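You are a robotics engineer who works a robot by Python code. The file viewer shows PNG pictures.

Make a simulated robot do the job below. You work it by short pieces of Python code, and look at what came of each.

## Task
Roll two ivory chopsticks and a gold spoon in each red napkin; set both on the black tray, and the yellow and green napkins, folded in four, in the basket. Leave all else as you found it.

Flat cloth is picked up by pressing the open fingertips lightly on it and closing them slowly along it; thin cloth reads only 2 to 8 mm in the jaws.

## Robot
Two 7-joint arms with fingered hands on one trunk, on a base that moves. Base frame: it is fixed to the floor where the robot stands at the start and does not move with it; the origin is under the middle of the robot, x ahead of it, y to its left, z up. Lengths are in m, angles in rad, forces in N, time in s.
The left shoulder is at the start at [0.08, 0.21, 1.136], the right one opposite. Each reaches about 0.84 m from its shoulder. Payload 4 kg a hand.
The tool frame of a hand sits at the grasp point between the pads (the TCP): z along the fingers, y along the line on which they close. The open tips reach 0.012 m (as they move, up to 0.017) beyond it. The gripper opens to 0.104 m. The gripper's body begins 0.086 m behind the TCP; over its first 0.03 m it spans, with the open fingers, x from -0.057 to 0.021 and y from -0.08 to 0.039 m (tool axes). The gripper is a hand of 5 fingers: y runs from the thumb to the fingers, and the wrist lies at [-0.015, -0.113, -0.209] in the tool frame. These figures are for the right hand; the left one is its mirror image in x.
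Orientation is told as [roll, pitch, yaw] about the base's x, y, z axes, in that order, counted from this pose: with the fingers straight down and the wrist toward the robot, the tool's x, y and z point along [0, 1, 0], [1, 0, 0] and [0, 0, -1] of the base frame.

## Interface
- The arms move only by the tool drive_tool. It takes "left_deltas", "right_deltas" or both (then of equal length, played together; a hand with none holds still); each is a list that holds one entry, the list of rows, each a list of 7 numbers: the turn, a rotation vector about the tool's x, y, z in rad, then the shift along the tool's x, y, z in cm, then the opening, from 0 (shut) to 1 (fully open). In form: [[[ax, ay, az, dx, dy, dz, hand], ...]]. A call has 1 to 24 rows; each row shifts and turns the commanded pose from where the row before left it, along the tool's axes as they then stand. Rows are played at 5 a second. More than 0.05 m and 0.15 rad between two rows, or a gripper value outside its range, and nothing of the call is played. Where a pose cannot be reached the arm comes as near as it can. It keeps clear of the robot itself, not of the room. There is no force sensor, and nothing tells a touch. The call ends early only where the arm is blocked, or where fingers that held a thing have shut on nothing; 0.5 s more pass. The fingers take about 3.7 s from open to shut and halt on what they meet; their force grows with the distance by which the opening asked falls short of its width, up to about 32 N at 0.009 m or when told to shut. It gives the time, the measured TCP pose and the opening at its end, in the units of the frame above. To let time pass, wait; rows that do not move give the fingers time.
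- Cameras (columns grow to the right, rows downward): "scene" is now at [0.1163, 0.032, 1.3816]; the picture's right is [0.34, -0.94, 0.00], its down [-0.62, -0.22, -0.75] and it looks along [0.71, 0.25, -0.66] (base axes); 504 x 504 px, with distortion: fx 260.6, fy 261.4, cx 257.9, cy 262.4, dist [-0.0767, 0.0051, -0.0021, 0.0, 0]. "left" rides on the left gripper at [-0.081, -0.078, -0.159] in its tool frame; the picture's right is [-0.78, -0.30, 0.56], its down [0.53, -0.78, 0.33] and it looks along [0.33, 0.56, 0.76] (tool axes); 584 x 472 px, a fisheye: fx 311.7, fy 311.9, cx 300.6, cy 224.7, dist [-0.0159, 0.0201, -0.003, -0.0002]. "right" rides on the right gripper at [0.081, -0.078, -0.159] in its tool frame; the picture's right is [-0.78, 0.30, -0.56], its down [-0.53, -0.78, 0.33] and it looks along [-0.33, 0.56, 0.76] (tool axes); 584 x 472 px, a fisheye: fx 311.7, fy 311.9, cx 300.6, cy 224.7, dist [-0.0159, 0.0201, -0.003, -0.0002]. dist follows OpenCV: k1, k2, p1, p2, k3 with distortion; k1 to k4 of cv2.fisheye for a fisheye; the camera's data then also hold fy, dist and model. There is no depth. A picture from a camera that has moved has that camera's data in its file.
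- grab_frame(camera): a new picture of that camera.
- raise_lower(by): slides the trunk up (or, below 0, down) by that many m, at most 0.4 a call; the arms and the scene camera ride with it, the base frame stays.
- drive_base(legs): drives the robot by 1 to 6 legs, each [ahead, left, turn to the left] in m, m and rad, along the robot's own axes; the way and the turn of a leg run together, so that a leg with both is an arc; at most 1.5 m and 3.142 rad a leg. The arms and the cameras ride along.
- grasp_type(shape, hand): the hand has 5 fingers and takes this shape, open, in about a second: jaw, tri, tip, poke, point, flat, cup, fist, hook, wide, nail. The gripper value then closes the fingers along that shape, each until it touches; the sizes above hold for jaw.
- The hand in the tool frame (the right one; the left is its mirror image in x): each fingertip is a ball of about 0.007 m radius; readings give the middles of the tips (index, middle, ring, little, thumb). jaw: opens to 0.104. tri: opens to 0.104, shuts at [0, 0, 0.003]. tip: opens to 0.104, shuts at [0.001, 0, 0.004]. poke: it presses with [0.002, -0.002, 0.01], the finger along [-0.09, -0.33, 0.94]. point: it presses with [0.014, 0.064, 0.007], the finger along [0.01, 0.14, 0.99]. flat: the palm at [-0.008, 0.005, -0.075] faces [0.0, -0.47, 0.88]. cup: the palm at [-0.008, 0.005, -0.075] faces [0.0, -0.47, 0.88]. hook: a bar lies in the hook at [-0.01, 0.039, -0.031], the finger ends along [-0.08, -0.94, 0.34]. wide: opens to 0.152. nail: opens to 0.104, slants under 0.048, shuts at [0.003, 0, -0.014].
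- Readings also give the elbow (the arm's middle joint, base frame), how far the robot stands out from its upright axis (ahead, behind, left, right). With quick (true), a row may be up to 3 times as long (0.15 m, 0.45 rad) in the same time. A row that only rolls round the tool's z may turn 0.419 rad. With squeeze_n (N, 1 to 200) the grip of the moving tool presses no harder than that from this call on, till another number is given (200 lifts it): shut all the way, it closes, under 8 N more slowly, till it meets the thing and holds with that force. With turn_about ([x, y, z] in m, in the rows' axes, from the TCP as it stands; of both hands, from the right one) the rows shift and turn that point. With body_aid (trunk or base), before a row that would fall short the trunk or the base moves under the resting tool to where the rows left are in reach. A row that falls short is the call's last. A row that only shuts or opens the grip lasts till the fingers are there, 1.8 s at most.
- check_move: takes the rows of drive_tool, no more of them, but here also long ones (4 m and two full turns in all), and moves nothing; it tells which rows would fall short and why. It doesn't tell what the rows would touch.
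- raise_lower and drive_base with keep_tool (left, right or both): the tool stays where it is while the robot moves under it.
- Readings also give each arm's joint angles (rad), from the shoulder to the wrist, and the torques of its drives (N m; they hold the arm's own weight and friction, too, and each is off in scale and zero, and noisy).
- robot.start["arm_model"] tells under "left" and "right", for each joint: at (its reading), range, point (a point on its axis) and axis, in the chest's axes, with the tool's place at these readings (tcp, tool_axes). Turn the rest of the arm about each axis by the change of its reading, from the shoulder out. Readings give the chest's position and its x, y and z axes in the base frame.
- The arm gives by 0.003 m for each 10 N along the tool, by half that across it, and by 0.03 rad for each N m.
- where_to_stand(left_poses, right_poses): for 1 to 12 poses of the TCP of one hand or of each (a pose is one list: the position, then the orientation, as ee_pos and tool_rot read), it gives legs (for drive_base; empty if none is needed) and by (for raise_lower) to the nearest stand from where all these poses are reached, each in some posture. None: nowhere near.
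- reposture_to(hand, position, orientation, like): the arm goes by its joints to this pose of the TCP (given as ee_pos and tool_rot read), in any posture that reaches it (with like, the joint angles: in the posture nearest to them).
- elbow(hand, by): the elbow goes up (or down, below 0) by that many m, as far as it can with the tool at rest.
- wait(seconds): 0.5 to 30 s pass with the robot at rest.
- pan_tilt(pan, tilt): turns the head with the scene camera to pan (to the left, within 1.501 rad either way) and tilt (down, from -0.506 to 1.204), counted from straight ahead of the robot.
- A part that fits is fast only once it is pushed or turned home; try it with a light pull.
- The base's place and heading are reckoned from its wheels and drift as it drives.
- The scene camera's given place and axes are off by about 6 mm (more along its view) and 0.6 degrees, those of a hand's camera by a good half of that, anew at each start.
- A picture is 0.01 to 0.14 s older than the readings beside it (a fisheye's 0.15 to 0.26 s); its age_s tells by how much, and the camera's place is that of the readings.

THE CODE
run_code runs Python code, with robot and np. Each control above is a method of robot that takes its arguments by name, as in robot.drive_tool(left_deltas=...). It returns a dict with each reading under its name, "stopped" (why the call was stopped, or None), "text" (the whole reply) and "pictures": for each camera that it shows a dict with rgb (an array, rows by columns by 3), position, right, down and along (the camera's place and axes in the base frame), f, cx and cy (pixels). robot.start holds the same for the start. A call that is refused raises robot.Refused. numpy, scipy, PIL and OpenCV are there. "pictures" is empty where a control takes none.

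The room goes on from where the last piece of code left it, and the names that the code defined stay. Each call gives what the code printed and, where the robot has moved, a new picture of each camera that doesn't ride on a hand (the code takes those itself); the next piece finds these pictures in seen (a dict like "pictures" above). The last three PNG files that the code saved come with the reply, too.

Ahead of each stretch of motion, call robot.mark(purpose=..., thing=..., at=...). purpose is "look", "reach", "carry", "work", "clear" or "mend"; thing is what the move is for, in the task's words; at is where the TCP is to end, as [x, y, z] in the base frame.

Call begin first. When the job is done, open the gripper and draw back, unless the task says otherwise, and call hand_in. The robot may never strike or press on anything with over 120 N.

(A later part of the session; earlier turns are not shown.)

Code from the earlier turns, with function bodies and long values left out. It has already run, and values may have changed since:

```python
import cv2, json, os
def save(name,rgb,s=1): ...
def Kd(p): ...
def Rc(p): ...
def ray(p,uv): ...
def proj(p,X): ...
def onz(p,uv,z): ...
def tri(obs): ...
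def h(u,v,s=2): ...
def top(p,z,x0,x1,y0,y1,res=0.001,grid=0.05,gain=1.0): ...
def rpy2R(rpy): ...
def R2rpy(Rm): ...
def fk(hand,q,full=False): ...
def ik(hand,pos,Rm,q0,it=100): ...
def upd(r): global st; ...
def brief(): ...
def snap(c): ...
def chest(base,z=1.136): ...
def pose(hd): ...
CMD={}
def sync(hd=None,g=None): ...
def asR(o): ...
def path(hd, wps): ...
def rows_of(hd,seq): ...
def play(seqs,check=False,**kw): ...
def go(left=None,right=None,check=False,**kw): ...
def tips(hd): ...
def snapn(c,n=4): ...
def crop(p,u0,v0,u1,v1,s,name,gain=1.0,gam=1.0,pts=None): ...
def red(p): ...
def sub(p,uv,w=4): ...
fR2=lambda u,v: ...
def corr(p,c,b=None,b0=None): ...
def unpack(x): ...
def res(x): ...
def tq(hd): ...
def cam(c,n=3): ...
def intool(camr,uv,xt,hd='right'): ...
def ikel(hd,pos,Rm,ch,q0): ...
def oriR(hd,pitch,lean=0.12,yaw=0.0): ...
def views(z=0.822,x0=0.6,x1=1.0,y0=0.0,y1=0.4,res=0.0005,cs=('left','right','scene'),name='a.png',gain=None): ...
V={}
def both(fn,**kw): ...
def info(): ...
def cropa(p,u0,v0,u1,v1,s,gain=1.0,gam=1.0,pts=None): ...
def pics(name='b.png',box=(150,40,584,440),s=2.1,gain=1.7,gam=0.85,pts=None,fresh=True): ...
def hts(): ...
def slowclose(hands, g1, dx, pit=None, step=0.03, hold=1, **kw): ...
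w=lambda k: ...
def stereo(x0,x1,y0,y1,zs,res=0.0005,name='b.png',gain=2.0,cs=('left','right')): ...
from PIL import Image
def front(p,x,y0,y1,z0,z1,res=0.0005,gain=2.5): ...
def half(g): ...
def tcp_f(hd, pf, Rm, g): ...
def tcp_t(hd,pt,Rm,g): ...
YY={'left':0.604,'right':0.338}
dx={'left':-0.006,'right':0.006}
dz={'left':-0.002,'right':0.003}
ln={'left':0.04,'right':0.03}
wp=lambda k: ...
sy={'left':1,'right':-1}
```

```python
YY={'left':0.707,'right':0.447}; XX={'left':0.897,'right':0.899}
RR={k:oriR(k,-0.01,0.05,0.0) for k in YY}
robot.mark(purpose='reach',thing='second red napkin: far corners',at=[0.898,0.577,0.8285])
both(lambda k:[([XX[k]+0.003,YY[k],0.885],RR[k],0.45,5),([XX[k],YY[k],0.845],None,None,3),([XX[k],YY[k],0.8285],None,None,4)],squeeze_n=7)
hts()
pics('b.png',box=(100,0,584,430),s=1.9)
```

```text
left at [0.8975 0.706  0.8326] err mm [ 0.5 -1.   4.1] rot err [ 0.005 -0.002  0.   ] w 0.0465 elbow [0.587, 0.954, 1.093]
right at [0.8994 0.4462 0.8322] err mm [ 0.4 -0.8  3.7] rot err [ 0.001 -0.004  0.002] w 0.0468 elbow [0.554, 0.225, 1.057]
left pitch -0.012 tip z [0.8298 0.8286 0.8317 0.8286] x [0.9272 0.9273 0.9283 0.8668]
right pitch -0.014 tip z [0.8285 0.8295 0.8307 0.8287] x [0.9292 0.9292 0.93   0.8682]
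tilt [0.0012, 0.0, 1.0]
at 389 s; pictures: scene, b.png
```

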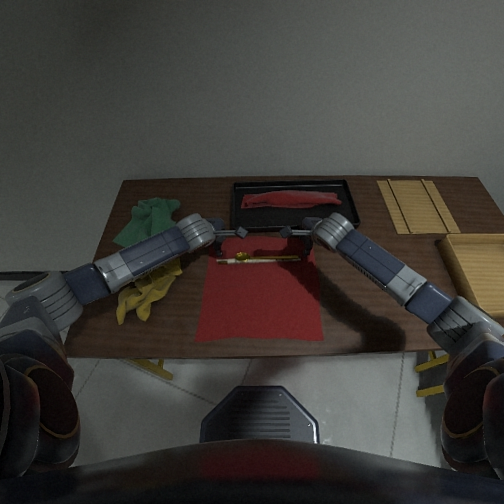

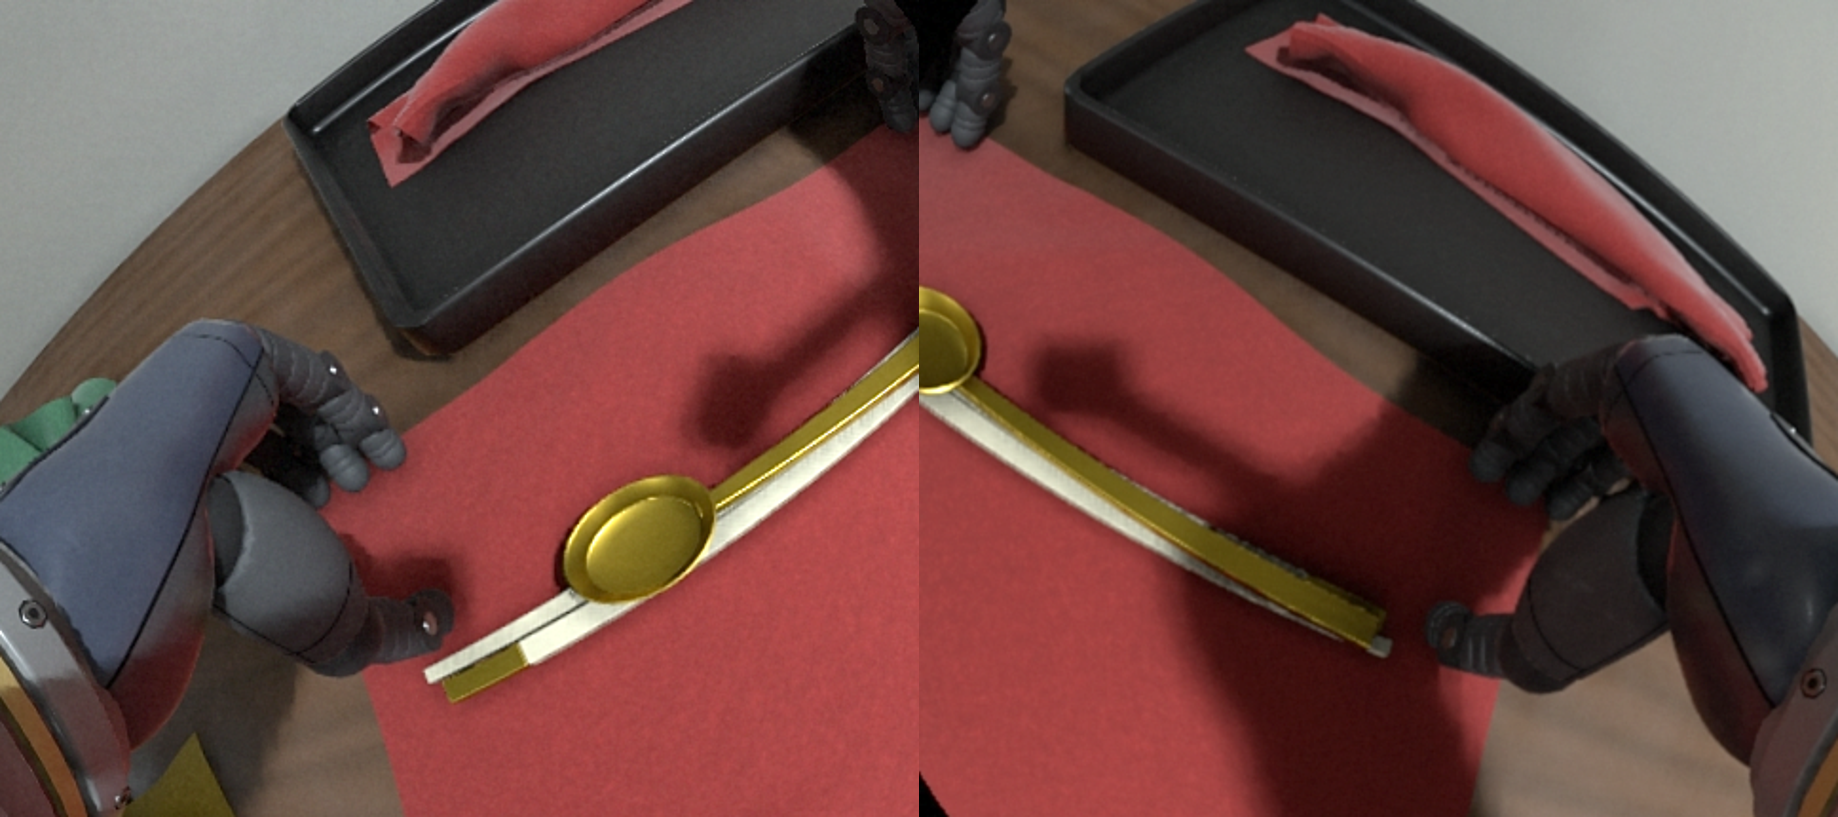

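```python
slowclose(['left','right'],0.13,[0,0,0],step=0.05,hold=1,squeeze_n=7)
both(lambda k:[(None,None,0.0,1)],squeeze_n=7)
robot.mark(purpose='work',thing='second red napkin: fold the far edge over the cutlery',at=[0.89,0.577,0.85])
both(lambda k:[([XX[k]-0.001,YY[k],0.838],None,None,3),([XX[k]-0.003,YY[k],0.843],None,None,2)],squeeze_n=7)
pics('b.png',box=(100,0,584,430),s=1.9)
V['scene']=cam('scene')
Image.fromarray(np.hstack([top(V[c],0.826,0.78,0.96,0.38,0.78,0.00066,0.02,g_) for c,g_ in [('left',1.8),('right',1.8),('scene',2.2)]])).save('a.png')
```

```text
left at [0.8983 0.7064 0.831 ] err mm [ 1.3 -0.6  2.5] rot err [ 0.006 -0.008  0.   ] w 0.021 elbow [0.586, 0.955, 1.092]
right at [0.9    0.4464 0.8307] err mm [ 1.  -0.6  2.2] rot err [-0.001 -0.007  0.002] w 0.0222 elbow [0.553, 0.225, 1.056]
left at [0.8983 0.7064 0.8313] err mm [ 1.3 -0.6  2.8] rot err [ 0.006 -0.008  0.   ] w 0.0144 elbow [0.586, 0.955, 1.092]
right at [0.8999 0.4464 0.8309] err mm [ 0.9 -0.6  2.4] rot err [-0.001 -0.007  0.002] w 0.0153 elbow [0.553, 0.225, 1.056]
STOPPED stopped in row 5 (left hand): the held thing left the tool; the commanded pose is now the measured one
clock: 393.7
left_ee_pos: [0.8941, 0.7061, 0.8435]
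left_tool_rot: [-0.045, -0.01, 0.0]
left_width: 0.0
left_shape: jaw
left_fingertips: [[-0.0067, 0.0051, 0.0051], [0.0107, 0.0045, 0.0039], [0.0267, -0.0001, 0.0], [0.0421, 0.0025, -0.0117], [0.0004, -0.0064, 0.003]]
left_joint angles: [0.648, 0.972, -1.676, 1.381, 0.438, -0.946, 1.072]
left_joint torques: [-0.15, 12.03, 5.03, 2.53, -0.39, 0.4, 0.11]
left_elbow: [0.587, 0.96, 1.099]
right_ee_pos: [0.8958, 0.4459, 0.8428]
right_tool_rot: [0.049, -0.01, 0.0]
right_width: 0.0084
right_shape: jaw
right_fingertips: [[0.0063, 0.0093, 0.0031], [-0.011
at 397 s; pictures: scene, b.png, a.png
```

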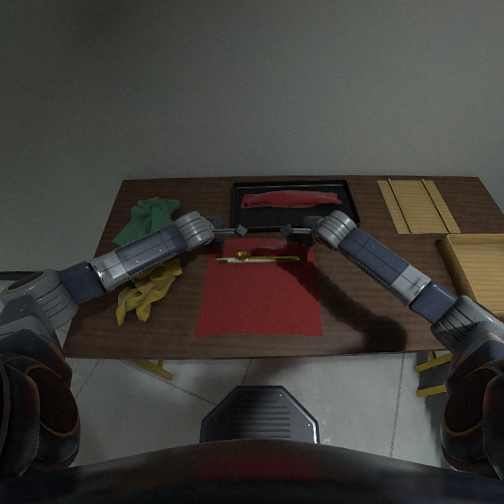

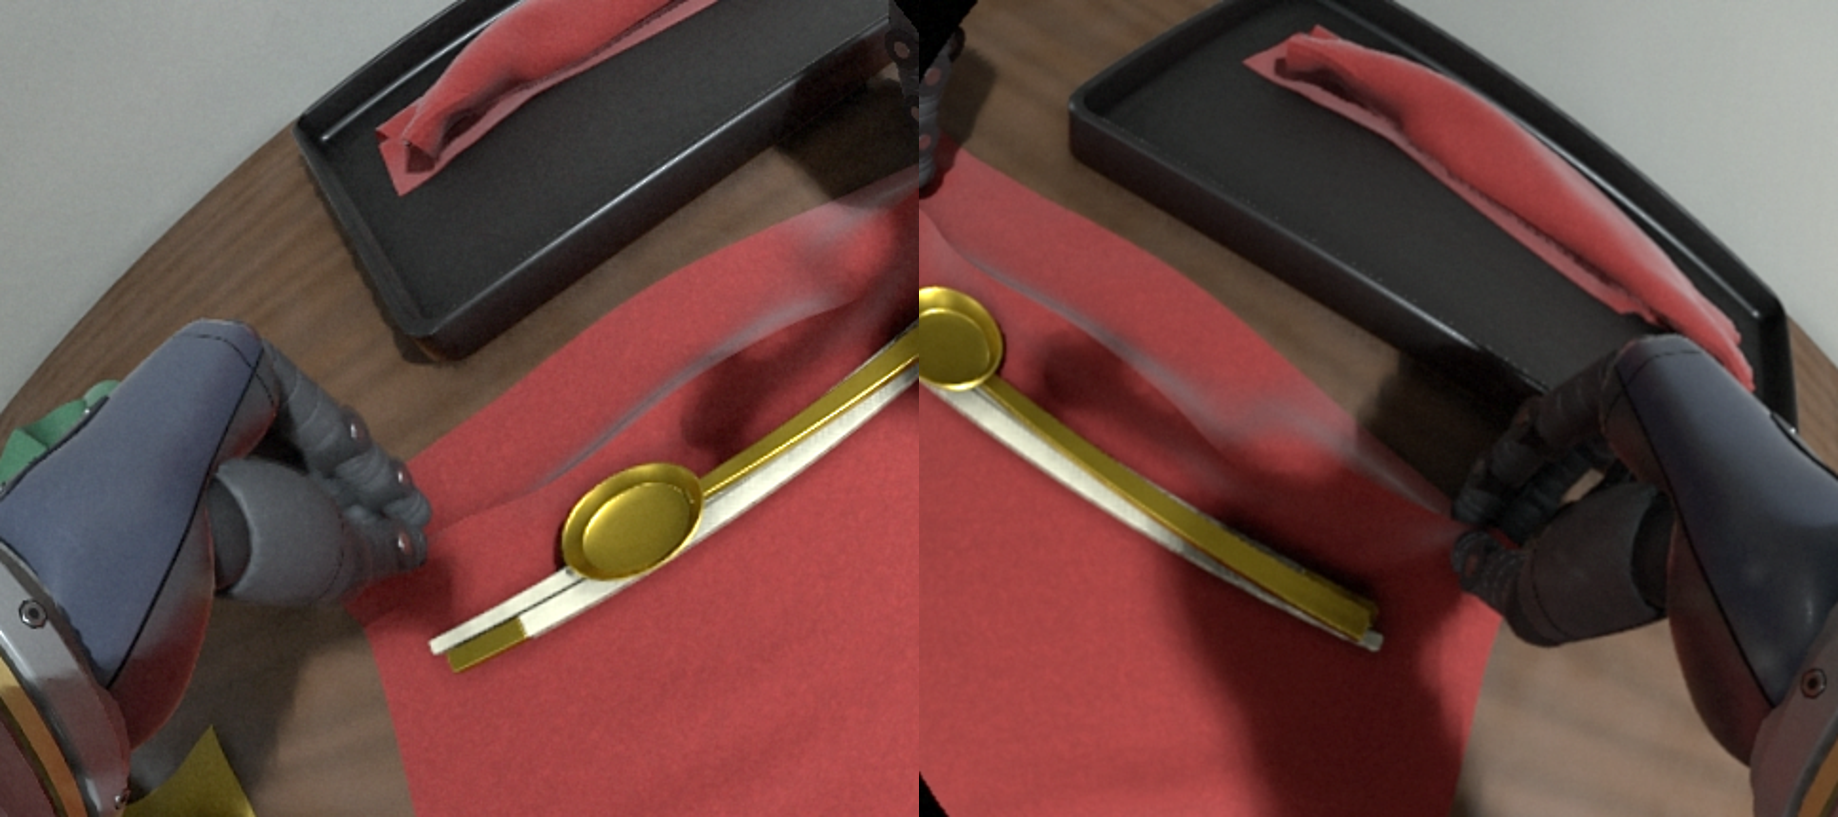

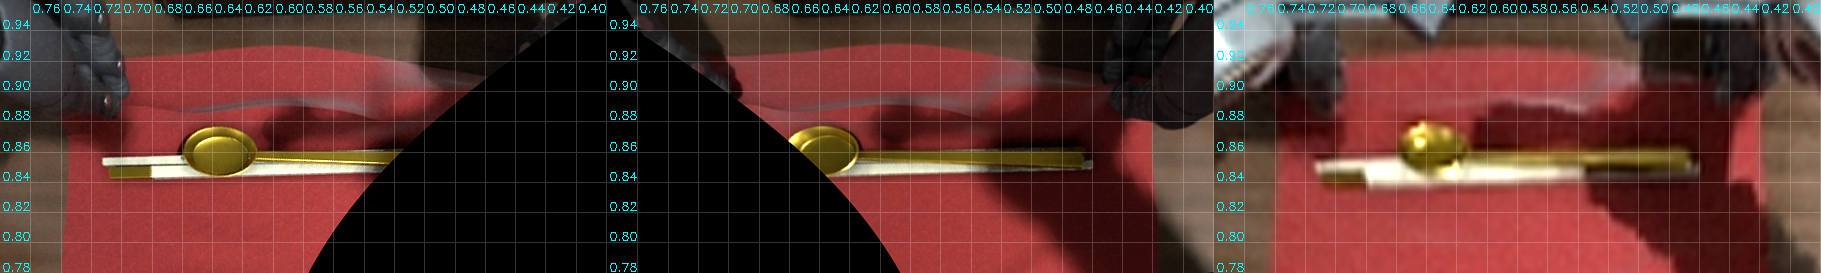

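```python
CMD['right'][2]=0.0
robot.mark(purpose='mend',thing='second red napkin: far left corner',at=[0.892,0.70,0.8285])
go(left=[([0.893,0.703,0.846],RR['left'],0.42,5)],squeeze_n=7)
V['left']=cam('left',6)
Image.fromarray(np.hstack([cropa(V['left'],230,160,430,360,4.5,2.4,0.8,None),cv2.resize(top(V['left'],0.822,0.82,0.96,0.63,0.77,0.00015,0.02,2.4),(900,900))])).save('b.png')
hts()
```

```text
left at [0.8933 0.7029 0.8457] err mm [ 0.3 -0.1 -0.3] rot err [0.005 0.    0.002] w 0.0423 elbow [0.588, 0.959, 1.099]
left pitch -0.01 tip z [0.8427 0.8416 0.8444 0.842 ] x [0.9216 0.922  0.9223 0.8634]
right pitch -0.01 tip z [0.8398 0.8398 0.8415 0.8412] x [0.9052 0.9066 0.9019 0.8911]
tilt [0.0029, 0.0, 1.0]
at 399 s; pictures: scene, b.png
```

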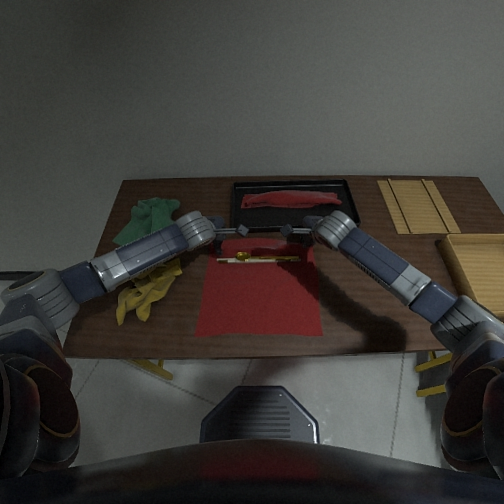

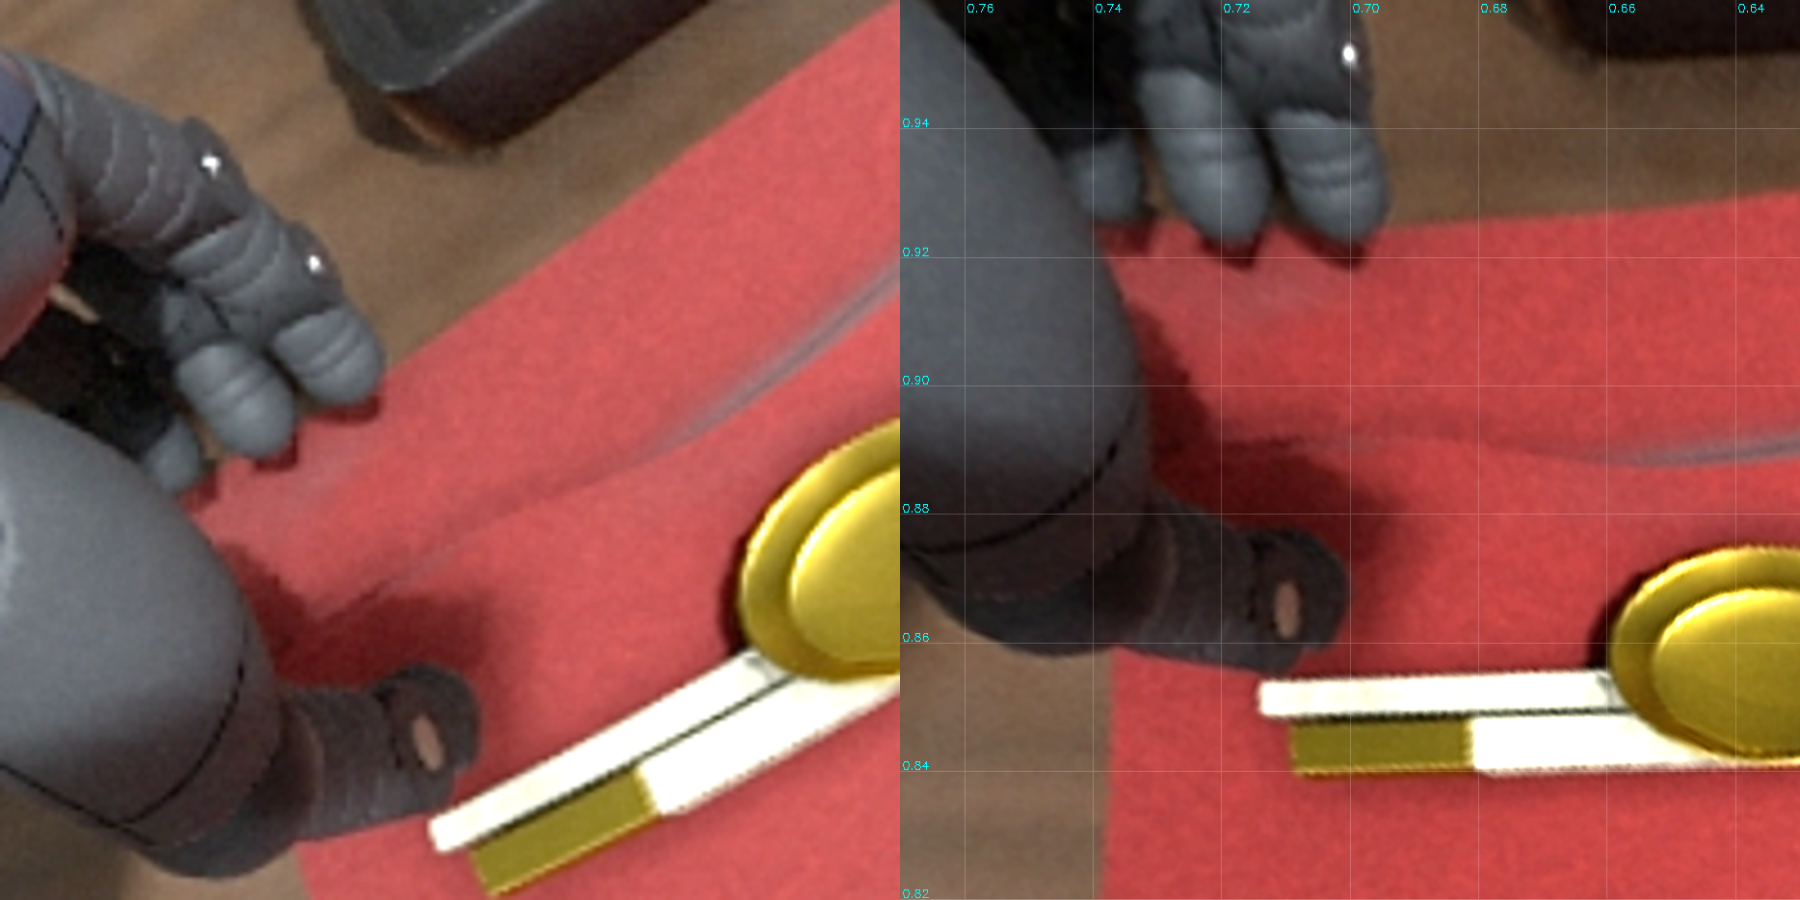

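```python
go(left=[([0.8915,0.703,0.84],oriR('left',-0.015,0.06,0.0),0.37,2),([0.8915,0.703,0.8278],None,None,3)],squeeze_n=7)
hts()
slowclose(['left'],0.13,[-0.011,0,0],step=0.03,hold=2,squeeze_n=7)
hts()
V['left']=cam('left',4);V['right']=cam('right',4)
Image.fromarray(np.hstack([cropa(V['left'],230,160,430,360,4.5,2.4,0.8,None),cropa(V['right'],154,160,354,360,4.5,3.0,0.8,None)])).save('b.png')
```

```text
left at [0.8917 0.7027 0.8325] err mm [ 0.2 -0.3  4.7] rot err [-0.005 -0.003 -0.   ] w 0.039 elbow [0.581, 0.957, 1.09]
left pitch -0.018 tip z [0.8298 0.8282 0.8312 0.8285] x [0.9175 0.9175 0.9184 0.8632]
right pitch -0.012 tip z [0.8403 0.8403 0.8421 0.8417] x [0.9043 0.9057 0.901  0.8902]
tilt [0.0014, -0.0002, 1.0]
left at [0.8824 0.7025 0.8309] err mm [ 1.9 -0.5  3.1] rot err [-0.003 -0.009 -0.   ] w 0.0144 elbow [0.573, 0.961, 1.085]
left pitch -0.024 tip z [0.8286 0.8281 0.8297 0.8305] x [0.893  0.8951 0.8933 0.8764]
right pitch -0.01 tip z [0.84   0.84   0.8417 0.8414] x [0.905  0.9064 0.9017 0.8909]
tilt [0.0023, -0.0002, 1.0]
at 405 s; pictures: scene, b.png
```

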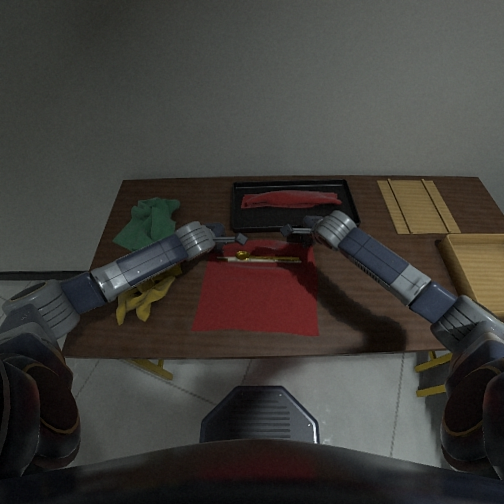

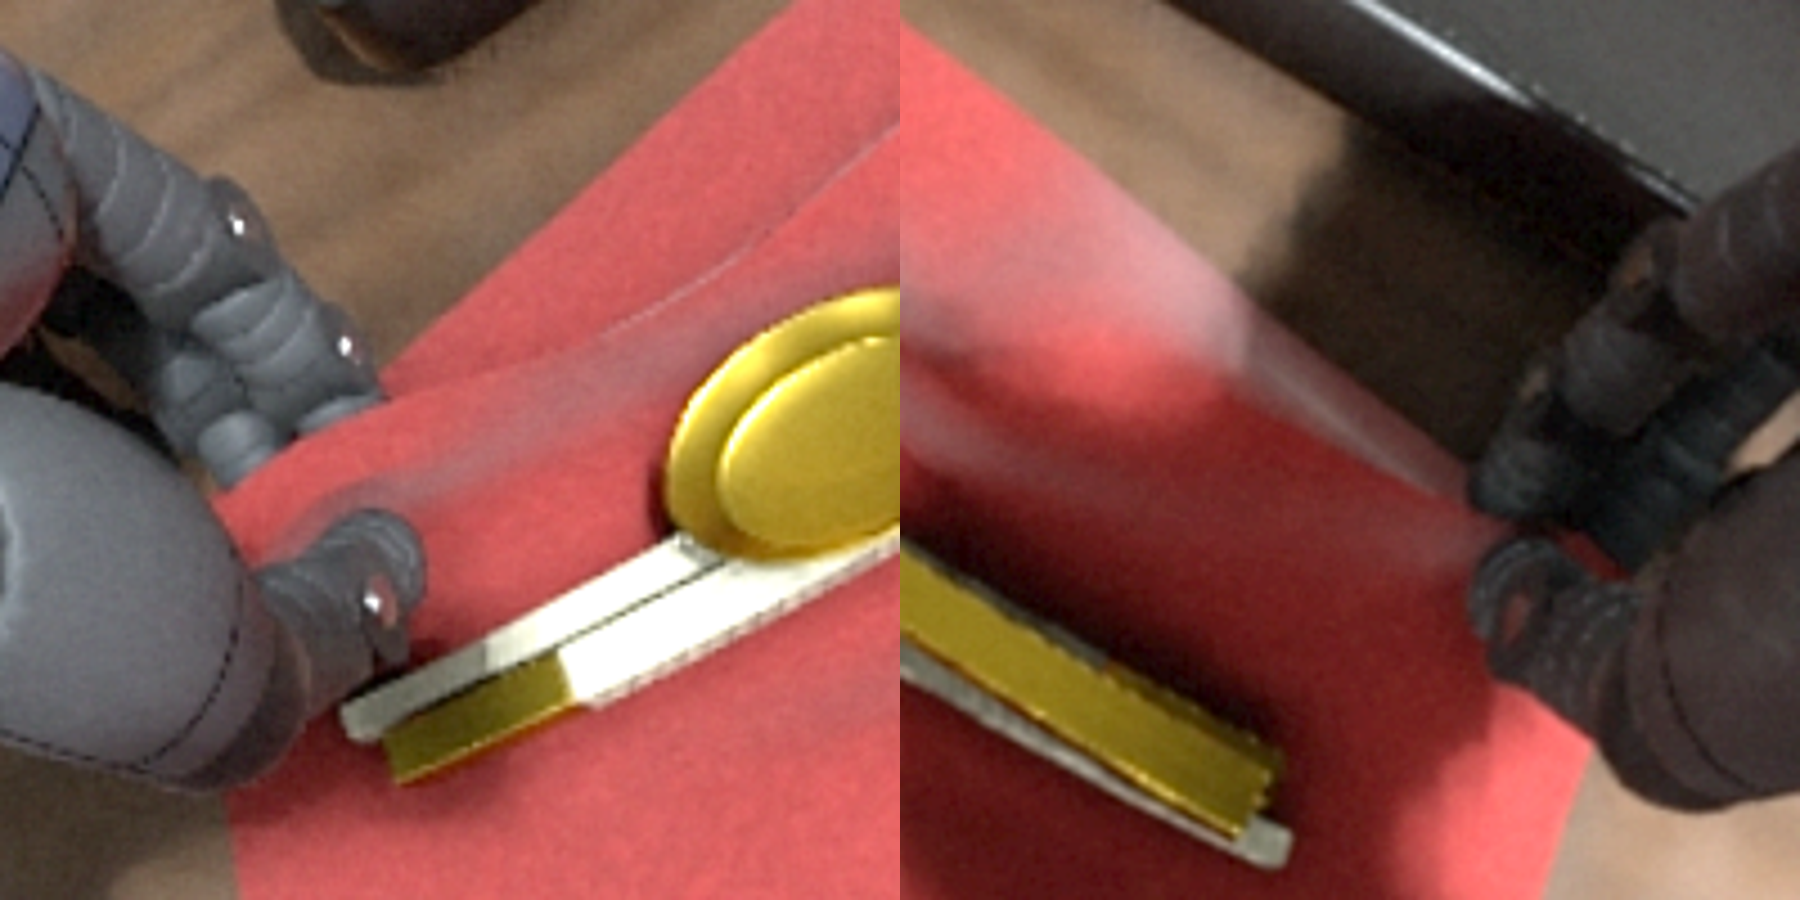

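```python
go(left=[(None,None,0.0,1)],squeeze_n=7)
robot.mark(purpose='work',thing='second red napkin: fold the far edge over the cutlery',at=[0.80,0.577,0.868])
go(left=[([0.88,0.703,0.839],None,None,3),([0.872,0.704,0.852],None,None,2),([0.84,0.706,0.872],oriR('left',-0.06,0.05,0.0),None,4),([0.808,0.707,0.869],oriR('left',-0.15,0.05,0.0),None,3)],
   right=[([0.895,0.446,0.844],None,None,3),([0.885,0.446,0.855],None,None,2),([0.843,0.445,0.876],oriR('right',-0.06,0.05,0.0),None,4),([0.806,0.445,0.871],oriR('right',-0.15,0.05,0.0),None,3)],squeeze_n=7)
pics('b.png',box=(100,0,584,430),s=1.9)
V['scene']=cam('scene')
Image.fromarray(np.hstack([top(V[c],0.826,0.72,0.92,0.38,0.78,0.00066,0.02,g_) for c,g_ in [('left',1.8),('right',1.8),('scene',2.2)]])).save('a.png')
```

```text
left at [0.8821 0.7024 0.8312] err mm [ 1.6 -0.6  3.4] rot err [-0.005 -0.009 -0.   ] w 0.009 elbow [0.573, 0.961, 1.085]
left at [0.8078 0.7062 0.8684] err mm [-0.2 -0.8 -0.6] rot err [-0.001  0.003  0.002] w 0.0087 elbow [0.515, 0.993, 1.072]
right at [0.8064 0.4448 0.8704] err mm [ 0.4 -0.2 -0.6] rot err [ 0.002  0.002 -0.002] w 0.0084 elbow [0.458, 0.2, 1.029]
at 413 s; pictures: scene, b.png, a.png
```

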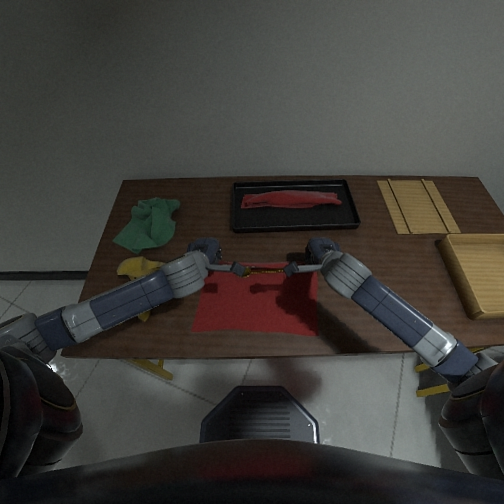

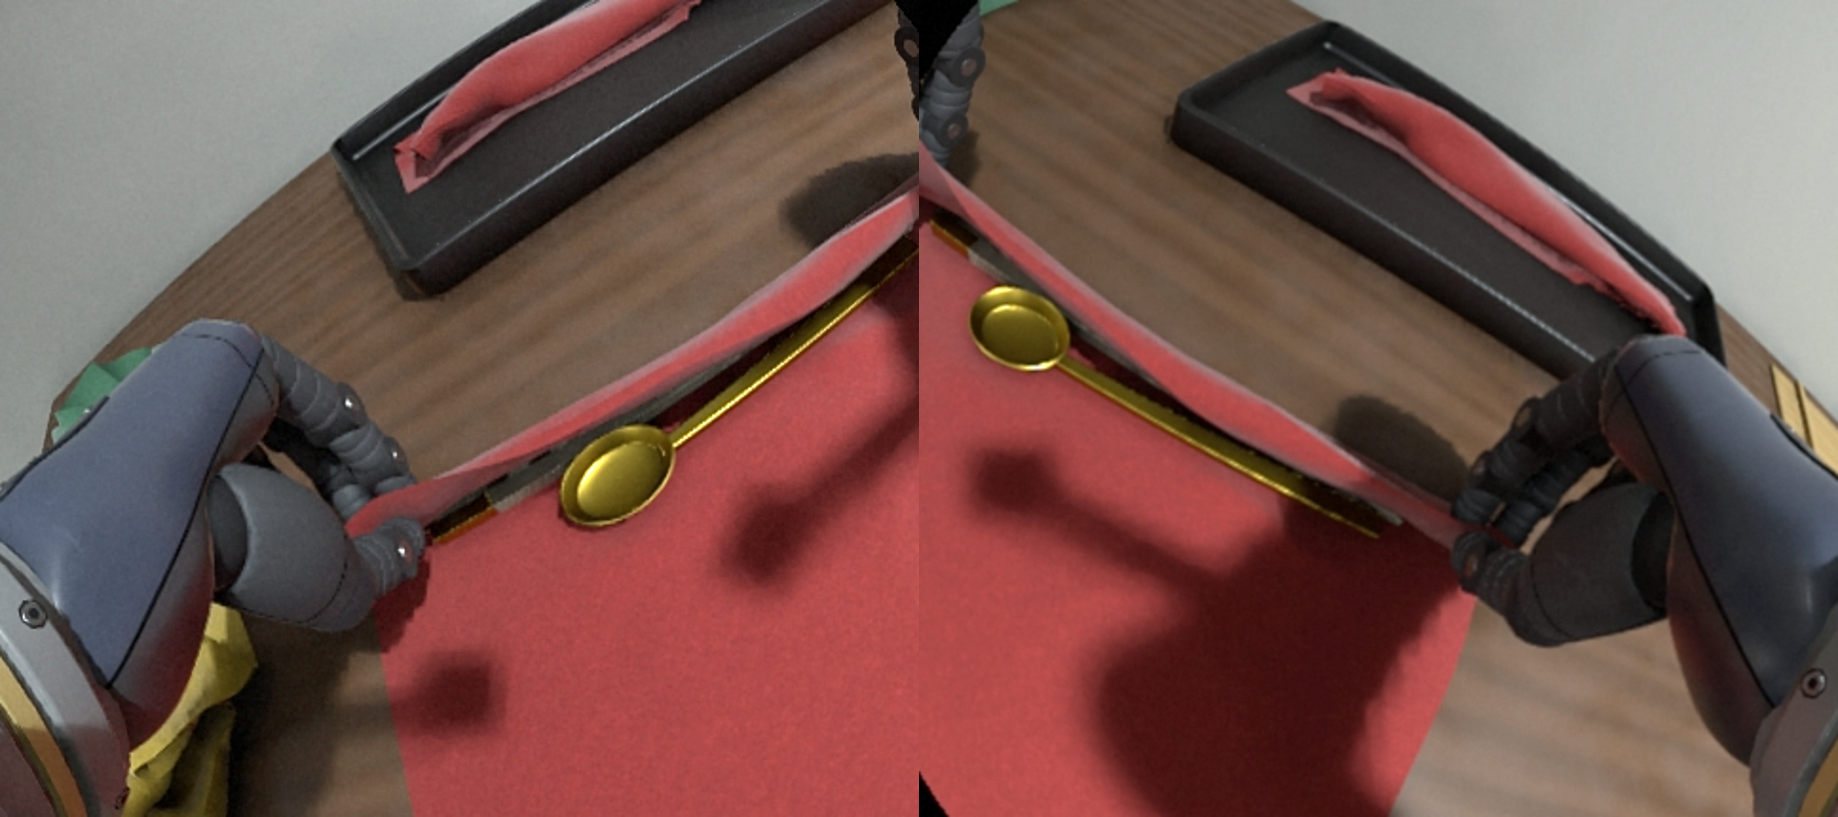

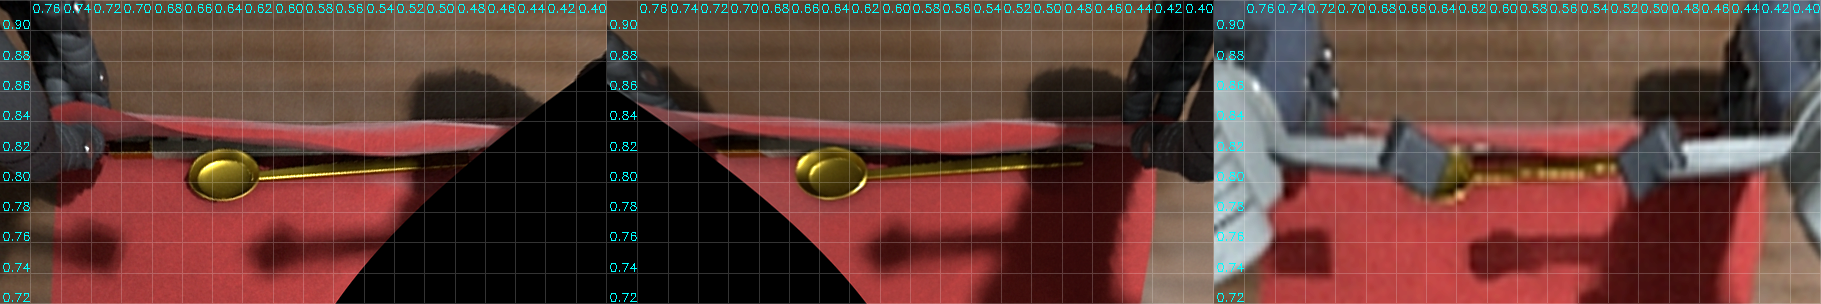

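```python
go(left=[([0.787,0.707,0.856],oriR('left',-0.25,0.05,0.0),None,3),([0.774,0.707,0.842],oriR('left',-0.3,0.05,0.0),None,3)],
   right=[([0.787,0.445,0.857],oriR('right',-0.25,0.05,0.0),None,3),([0.774,0.445,0.841],oriR('right',-0.3,0.05,0.0),None,3)],squeeze_n=7)
robot.mark(purpose='clear',thing='second red napkin: let go of the flap',at=[0.765,0.577,0.87])
go(left=[([0.768,0.707,0.842],None,0.28,3)],right=[([0.768,0.445,0.841],None,0.28,3)],squeeze_n=7)
robot.mark(purpose='reach',thing='second red napkin: near edge',at=[0.665,0.585,0.865])
YY={'left':0.705,'right':0.465}
both(lambda k:[([0.76,CMD[k][0][1],0.868],oriR(k,-0.25,0.05,0.0),0.33,3),([0.668,YY[k],0.866],oriR(k,-0.01,0.05,0.0),0.48,6)],squeeze_n=7)
pics('b.png',box=(100,0,584,430),s=1.9)
V['scene']=cam('scene')
Image.fromarray(np.hstack([top(V[c],0.822,0.58,0.88,0.38,0.80,0.0007,0.02,g_) for c,g_ in [('left',1.8),('right',1.8),('scene',2.2)]])).save('a.png')
```

```text
left at [0.7736 0.7064 0.8419] err mm [-0.4 -0.6 -0.1] rot err [-0.002 -0.     0.001] w 0.0087 elbow [0.462, 0.995, 1.051]
right at [0.7742 0.4451 0.8406] err mm [ 0.2  0.1 -0.4] rot err [-0.001  0.    -0.002] w 0.0084 elbow [0.401, 0.198, 1.023]
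left at [0.7673 0.7068 0.8421] err mm [-0.7 -0.2  0.1] rot err [-0.002  0.002  0.001] w 0.0267 elbow [0.459, 0.997, 1.052]
right at [0.7678 0.4453 0.841 ] err mm [-0.2  0.3  0. ] rot err [ 0.001  0.002 -0.002] w 0.0267 elbow [0.397, 0.195, 1.025]
left at [0.6671 0.7053 0.8657] err mm [-0.9  0.3 -0.3] rot err [-0.001 -0.002  0.005] w 0.0474 elbow [0.456, 1.016, 1.071]
right at [0.6684 0.4648 0.866 ] err mm [ 0.4 -0.2  0. ] rot err [ 0.004 -0.004 -0.003] w 0.0489 elbow [0.401, 0.181, 1.037]
at 418 s; pictures: scene, b.png, a.png
```

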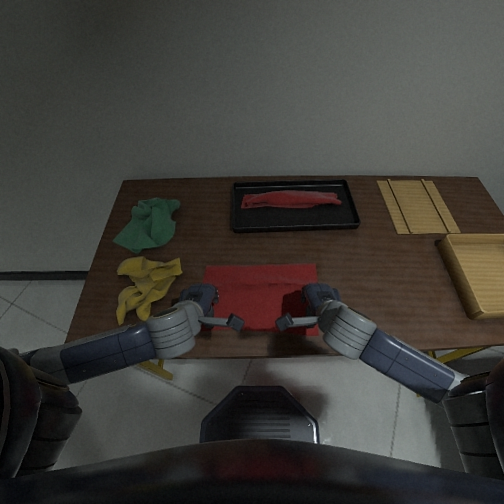

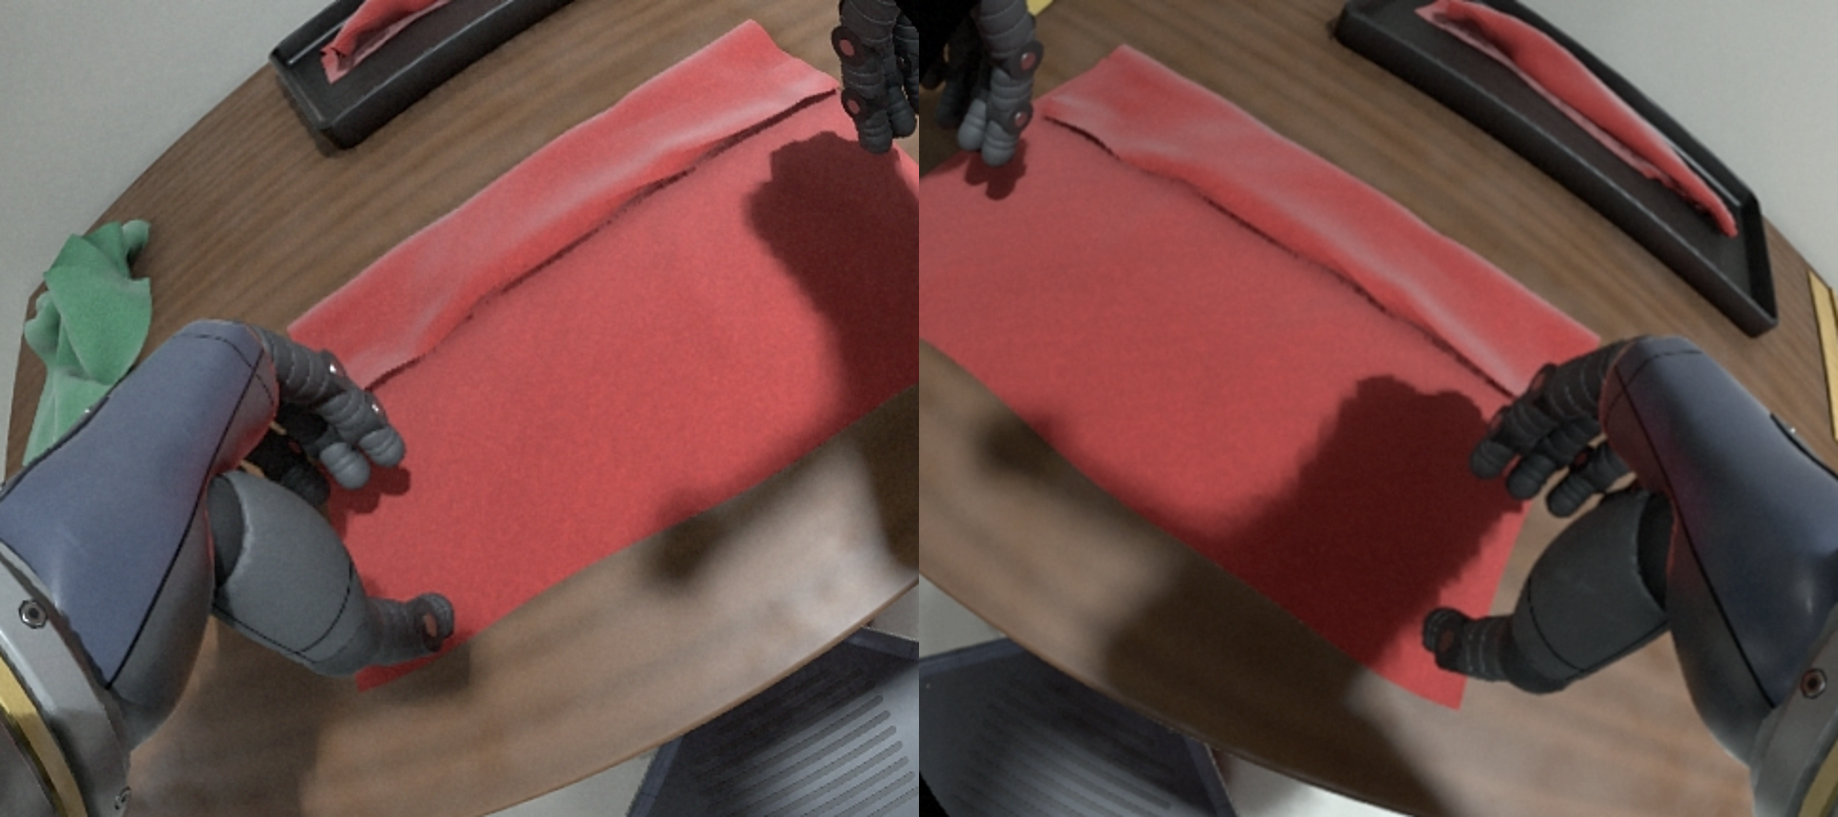

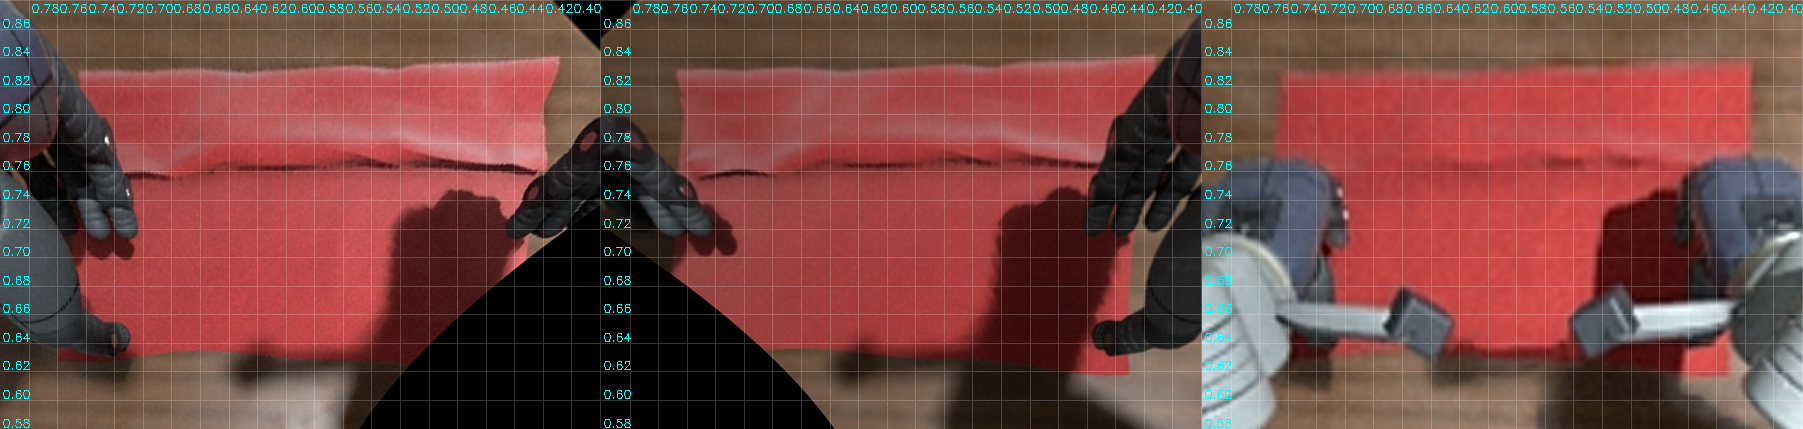

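```python
XX={'left':0.670,'right':0.660}; YY={'left':0.712,'right':0.474}
robot.mark(purpose='reach',thing='second red napkin: near edge',at=[0.665,0.593,0.8285])
both(lambda k:[([XX[k],YY[k],0.84],oriR(k,-0.012,0.055,-0.02),0.48,3),([XX[k],YY[k],0.828],None,None,3)],squeeze_n=7)
hts()
slowclose(['left','right'],0.13,[0.003,0,0],step=0.04,hold=1,squeeze_n=7)
hts()
pics('b.png',box=(100,0,584,430),s=1.9)
```

```text
left at [0.6695 0.7118 0.8325] err mm [-0.5 -0.2  4.5] rot err [ 0.001 -0.     0.003] w 0.0492 elbow [0.451, 1.02, 1.075]
right at [0.66   0.4744 0.832 ] err mm [0.  0.4 4. ] rot err [0.001 0.002 0.003] w 0.0495 elbow [0.412, 0.1789, 1.039]
left pitch -0.012 tip z [0.8287 0.8285 0.8312 0.8293] x [0.7013 0.7023 0.7019 0.6383]
right pitch -0.01 tip z [0.8287 0.8288 0.831  0.8296] x [0.6908 0.6917 0.6915 0.6264]
tilt [0.0002, 0.0001, 1.0]
left at [0.673  0.7117 0.831 ] err mm [ 0.  -0.3  3. ] rot err [ 0.001 -0.009  0.003] w 0.015 elbow [0.451, 1.02, 1.074]
right at [0.6634 0.4746 0.8307] err mm [0.4 0.6 2.7] rot err [-0.001 -0.007  0.002] w 0.0174 elbow [0.412, 0.18, 1.038]
left pitch -0.021 tip z [0.8287 0.827  0.8295 0.8301] x [0.6846 0.6874 0.6841 0.6661]
right pitch -0.019 tip z [0.8286 0.8268 0.8301 0.8295] x [0.6753 0.6785 0.675  0.6551]
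tilt [0.001, 0.0001, 1.0]
at 423 s; pictures: scene, b.png
```

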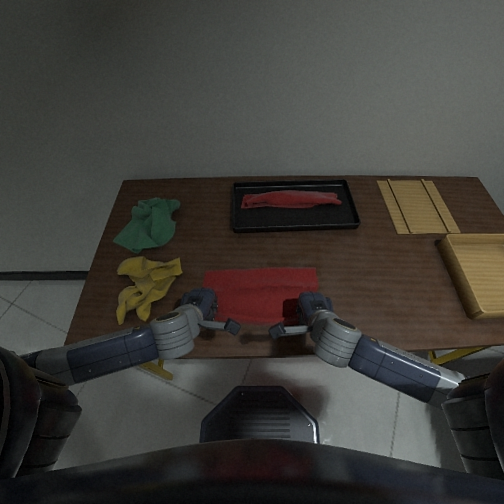

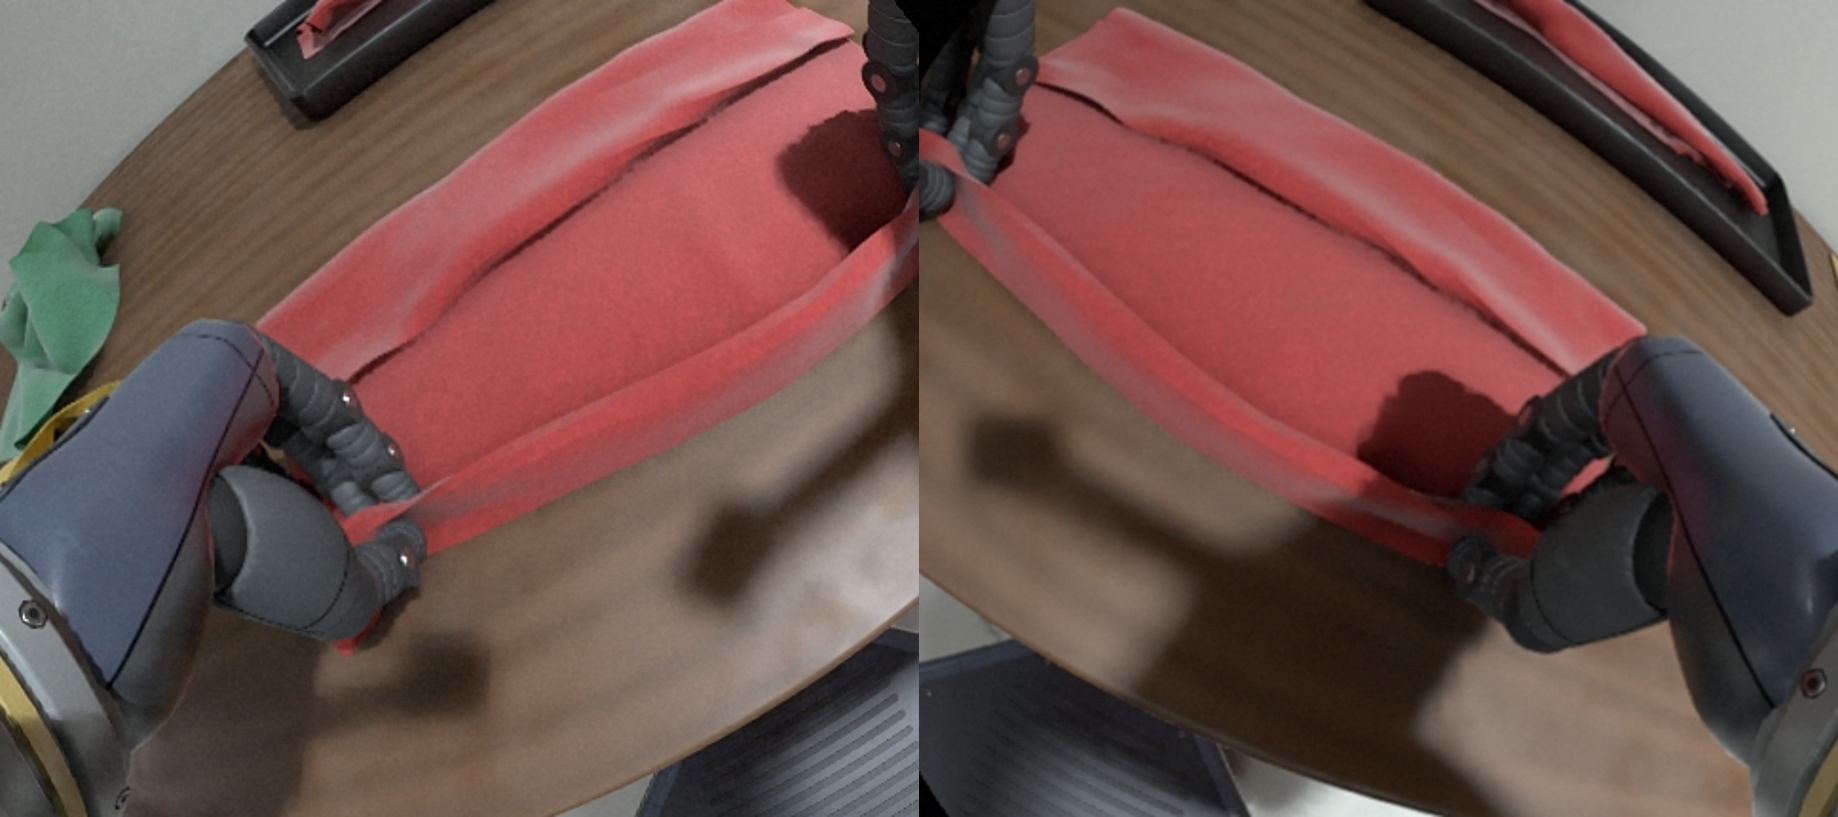

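```python
both(lambda k:[(None,None,0.0,1)],squeeze_n=7)
robot.mark(purpose='work',thing='second red napkin: roll the near side over the packet',at=[0.887,0.585,0.848])
go(left=[([0.675,0.712,0.84],None,None,3),([0.70,0.711,0.872],None,None,3),([0.765,0.708,0.918],oriR('left',0.0,0.05,0.0),None,4),([0.82,0.705,0.916],None,None,3),([0.858,0.704,0.886],oriR('left',0.15,0.05,0.0),None,3),([0.878,0.704,0.848],oriR('left',0.3,0.05,0.0),None,4)],
   right=[([0.665,0.474,0.84],None,None,3),([0.695,0.472,0.878],None,None,3),([0.775,0.469,0.935],oriR('right',0.0,0.05,0.0),None,4),([0.835,0.466,0.929],None,None,3),([0.875,0.465,0.892],oriR('right',0.15,0.05,0.0),None,3),([0.897,0.465,0.848],oriR('right',0.3,0.05,0.0),None,4)],squeeze_n=7)
pics('b.png',box=(100,40,584,470),s=1.9)
V['scene']=cam('scene')
Image.fromarray(np.hstack([top(V[c],0.826,0.72,0.94,0.38,0.80,0.0007,0.02,g_) for c,g_ in [('left',1.8),('right',1.8),('scene',2.2)]])).save('a.png')
```

```text
left at [0.6734 0.7117 0.8311] err mm [ 0.4 -0.3  3.1] rot err [ 0.001 -0.007  0.003] w 0.0105 elbow [0.452, 1.02, 1.074]
right at [0.6633 0.4746 0.8306] err mm [0.3 0.6 2.6] rot err [ 0.001 -0.005  0.004] w 0.0099 elbow [0.412, 0.18, 1.038]
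left at [0.8774 0.7039 0.8482] err mm [-0.6 -0.1  0.2] rot err [-0.001 -0.003  0.   ] w 0.0108 elbow [0.611, 0.938, 1.108]
right at [0.8969 0.4654 0.8479] err mm [-0.1  0.4 -0.1] rot err [ 0.001 -0.009  0.003] w 0.0063 elbow [0.599, 0.267, 1.07]
at 429 s; pictures: scene, b.png, a.png
```

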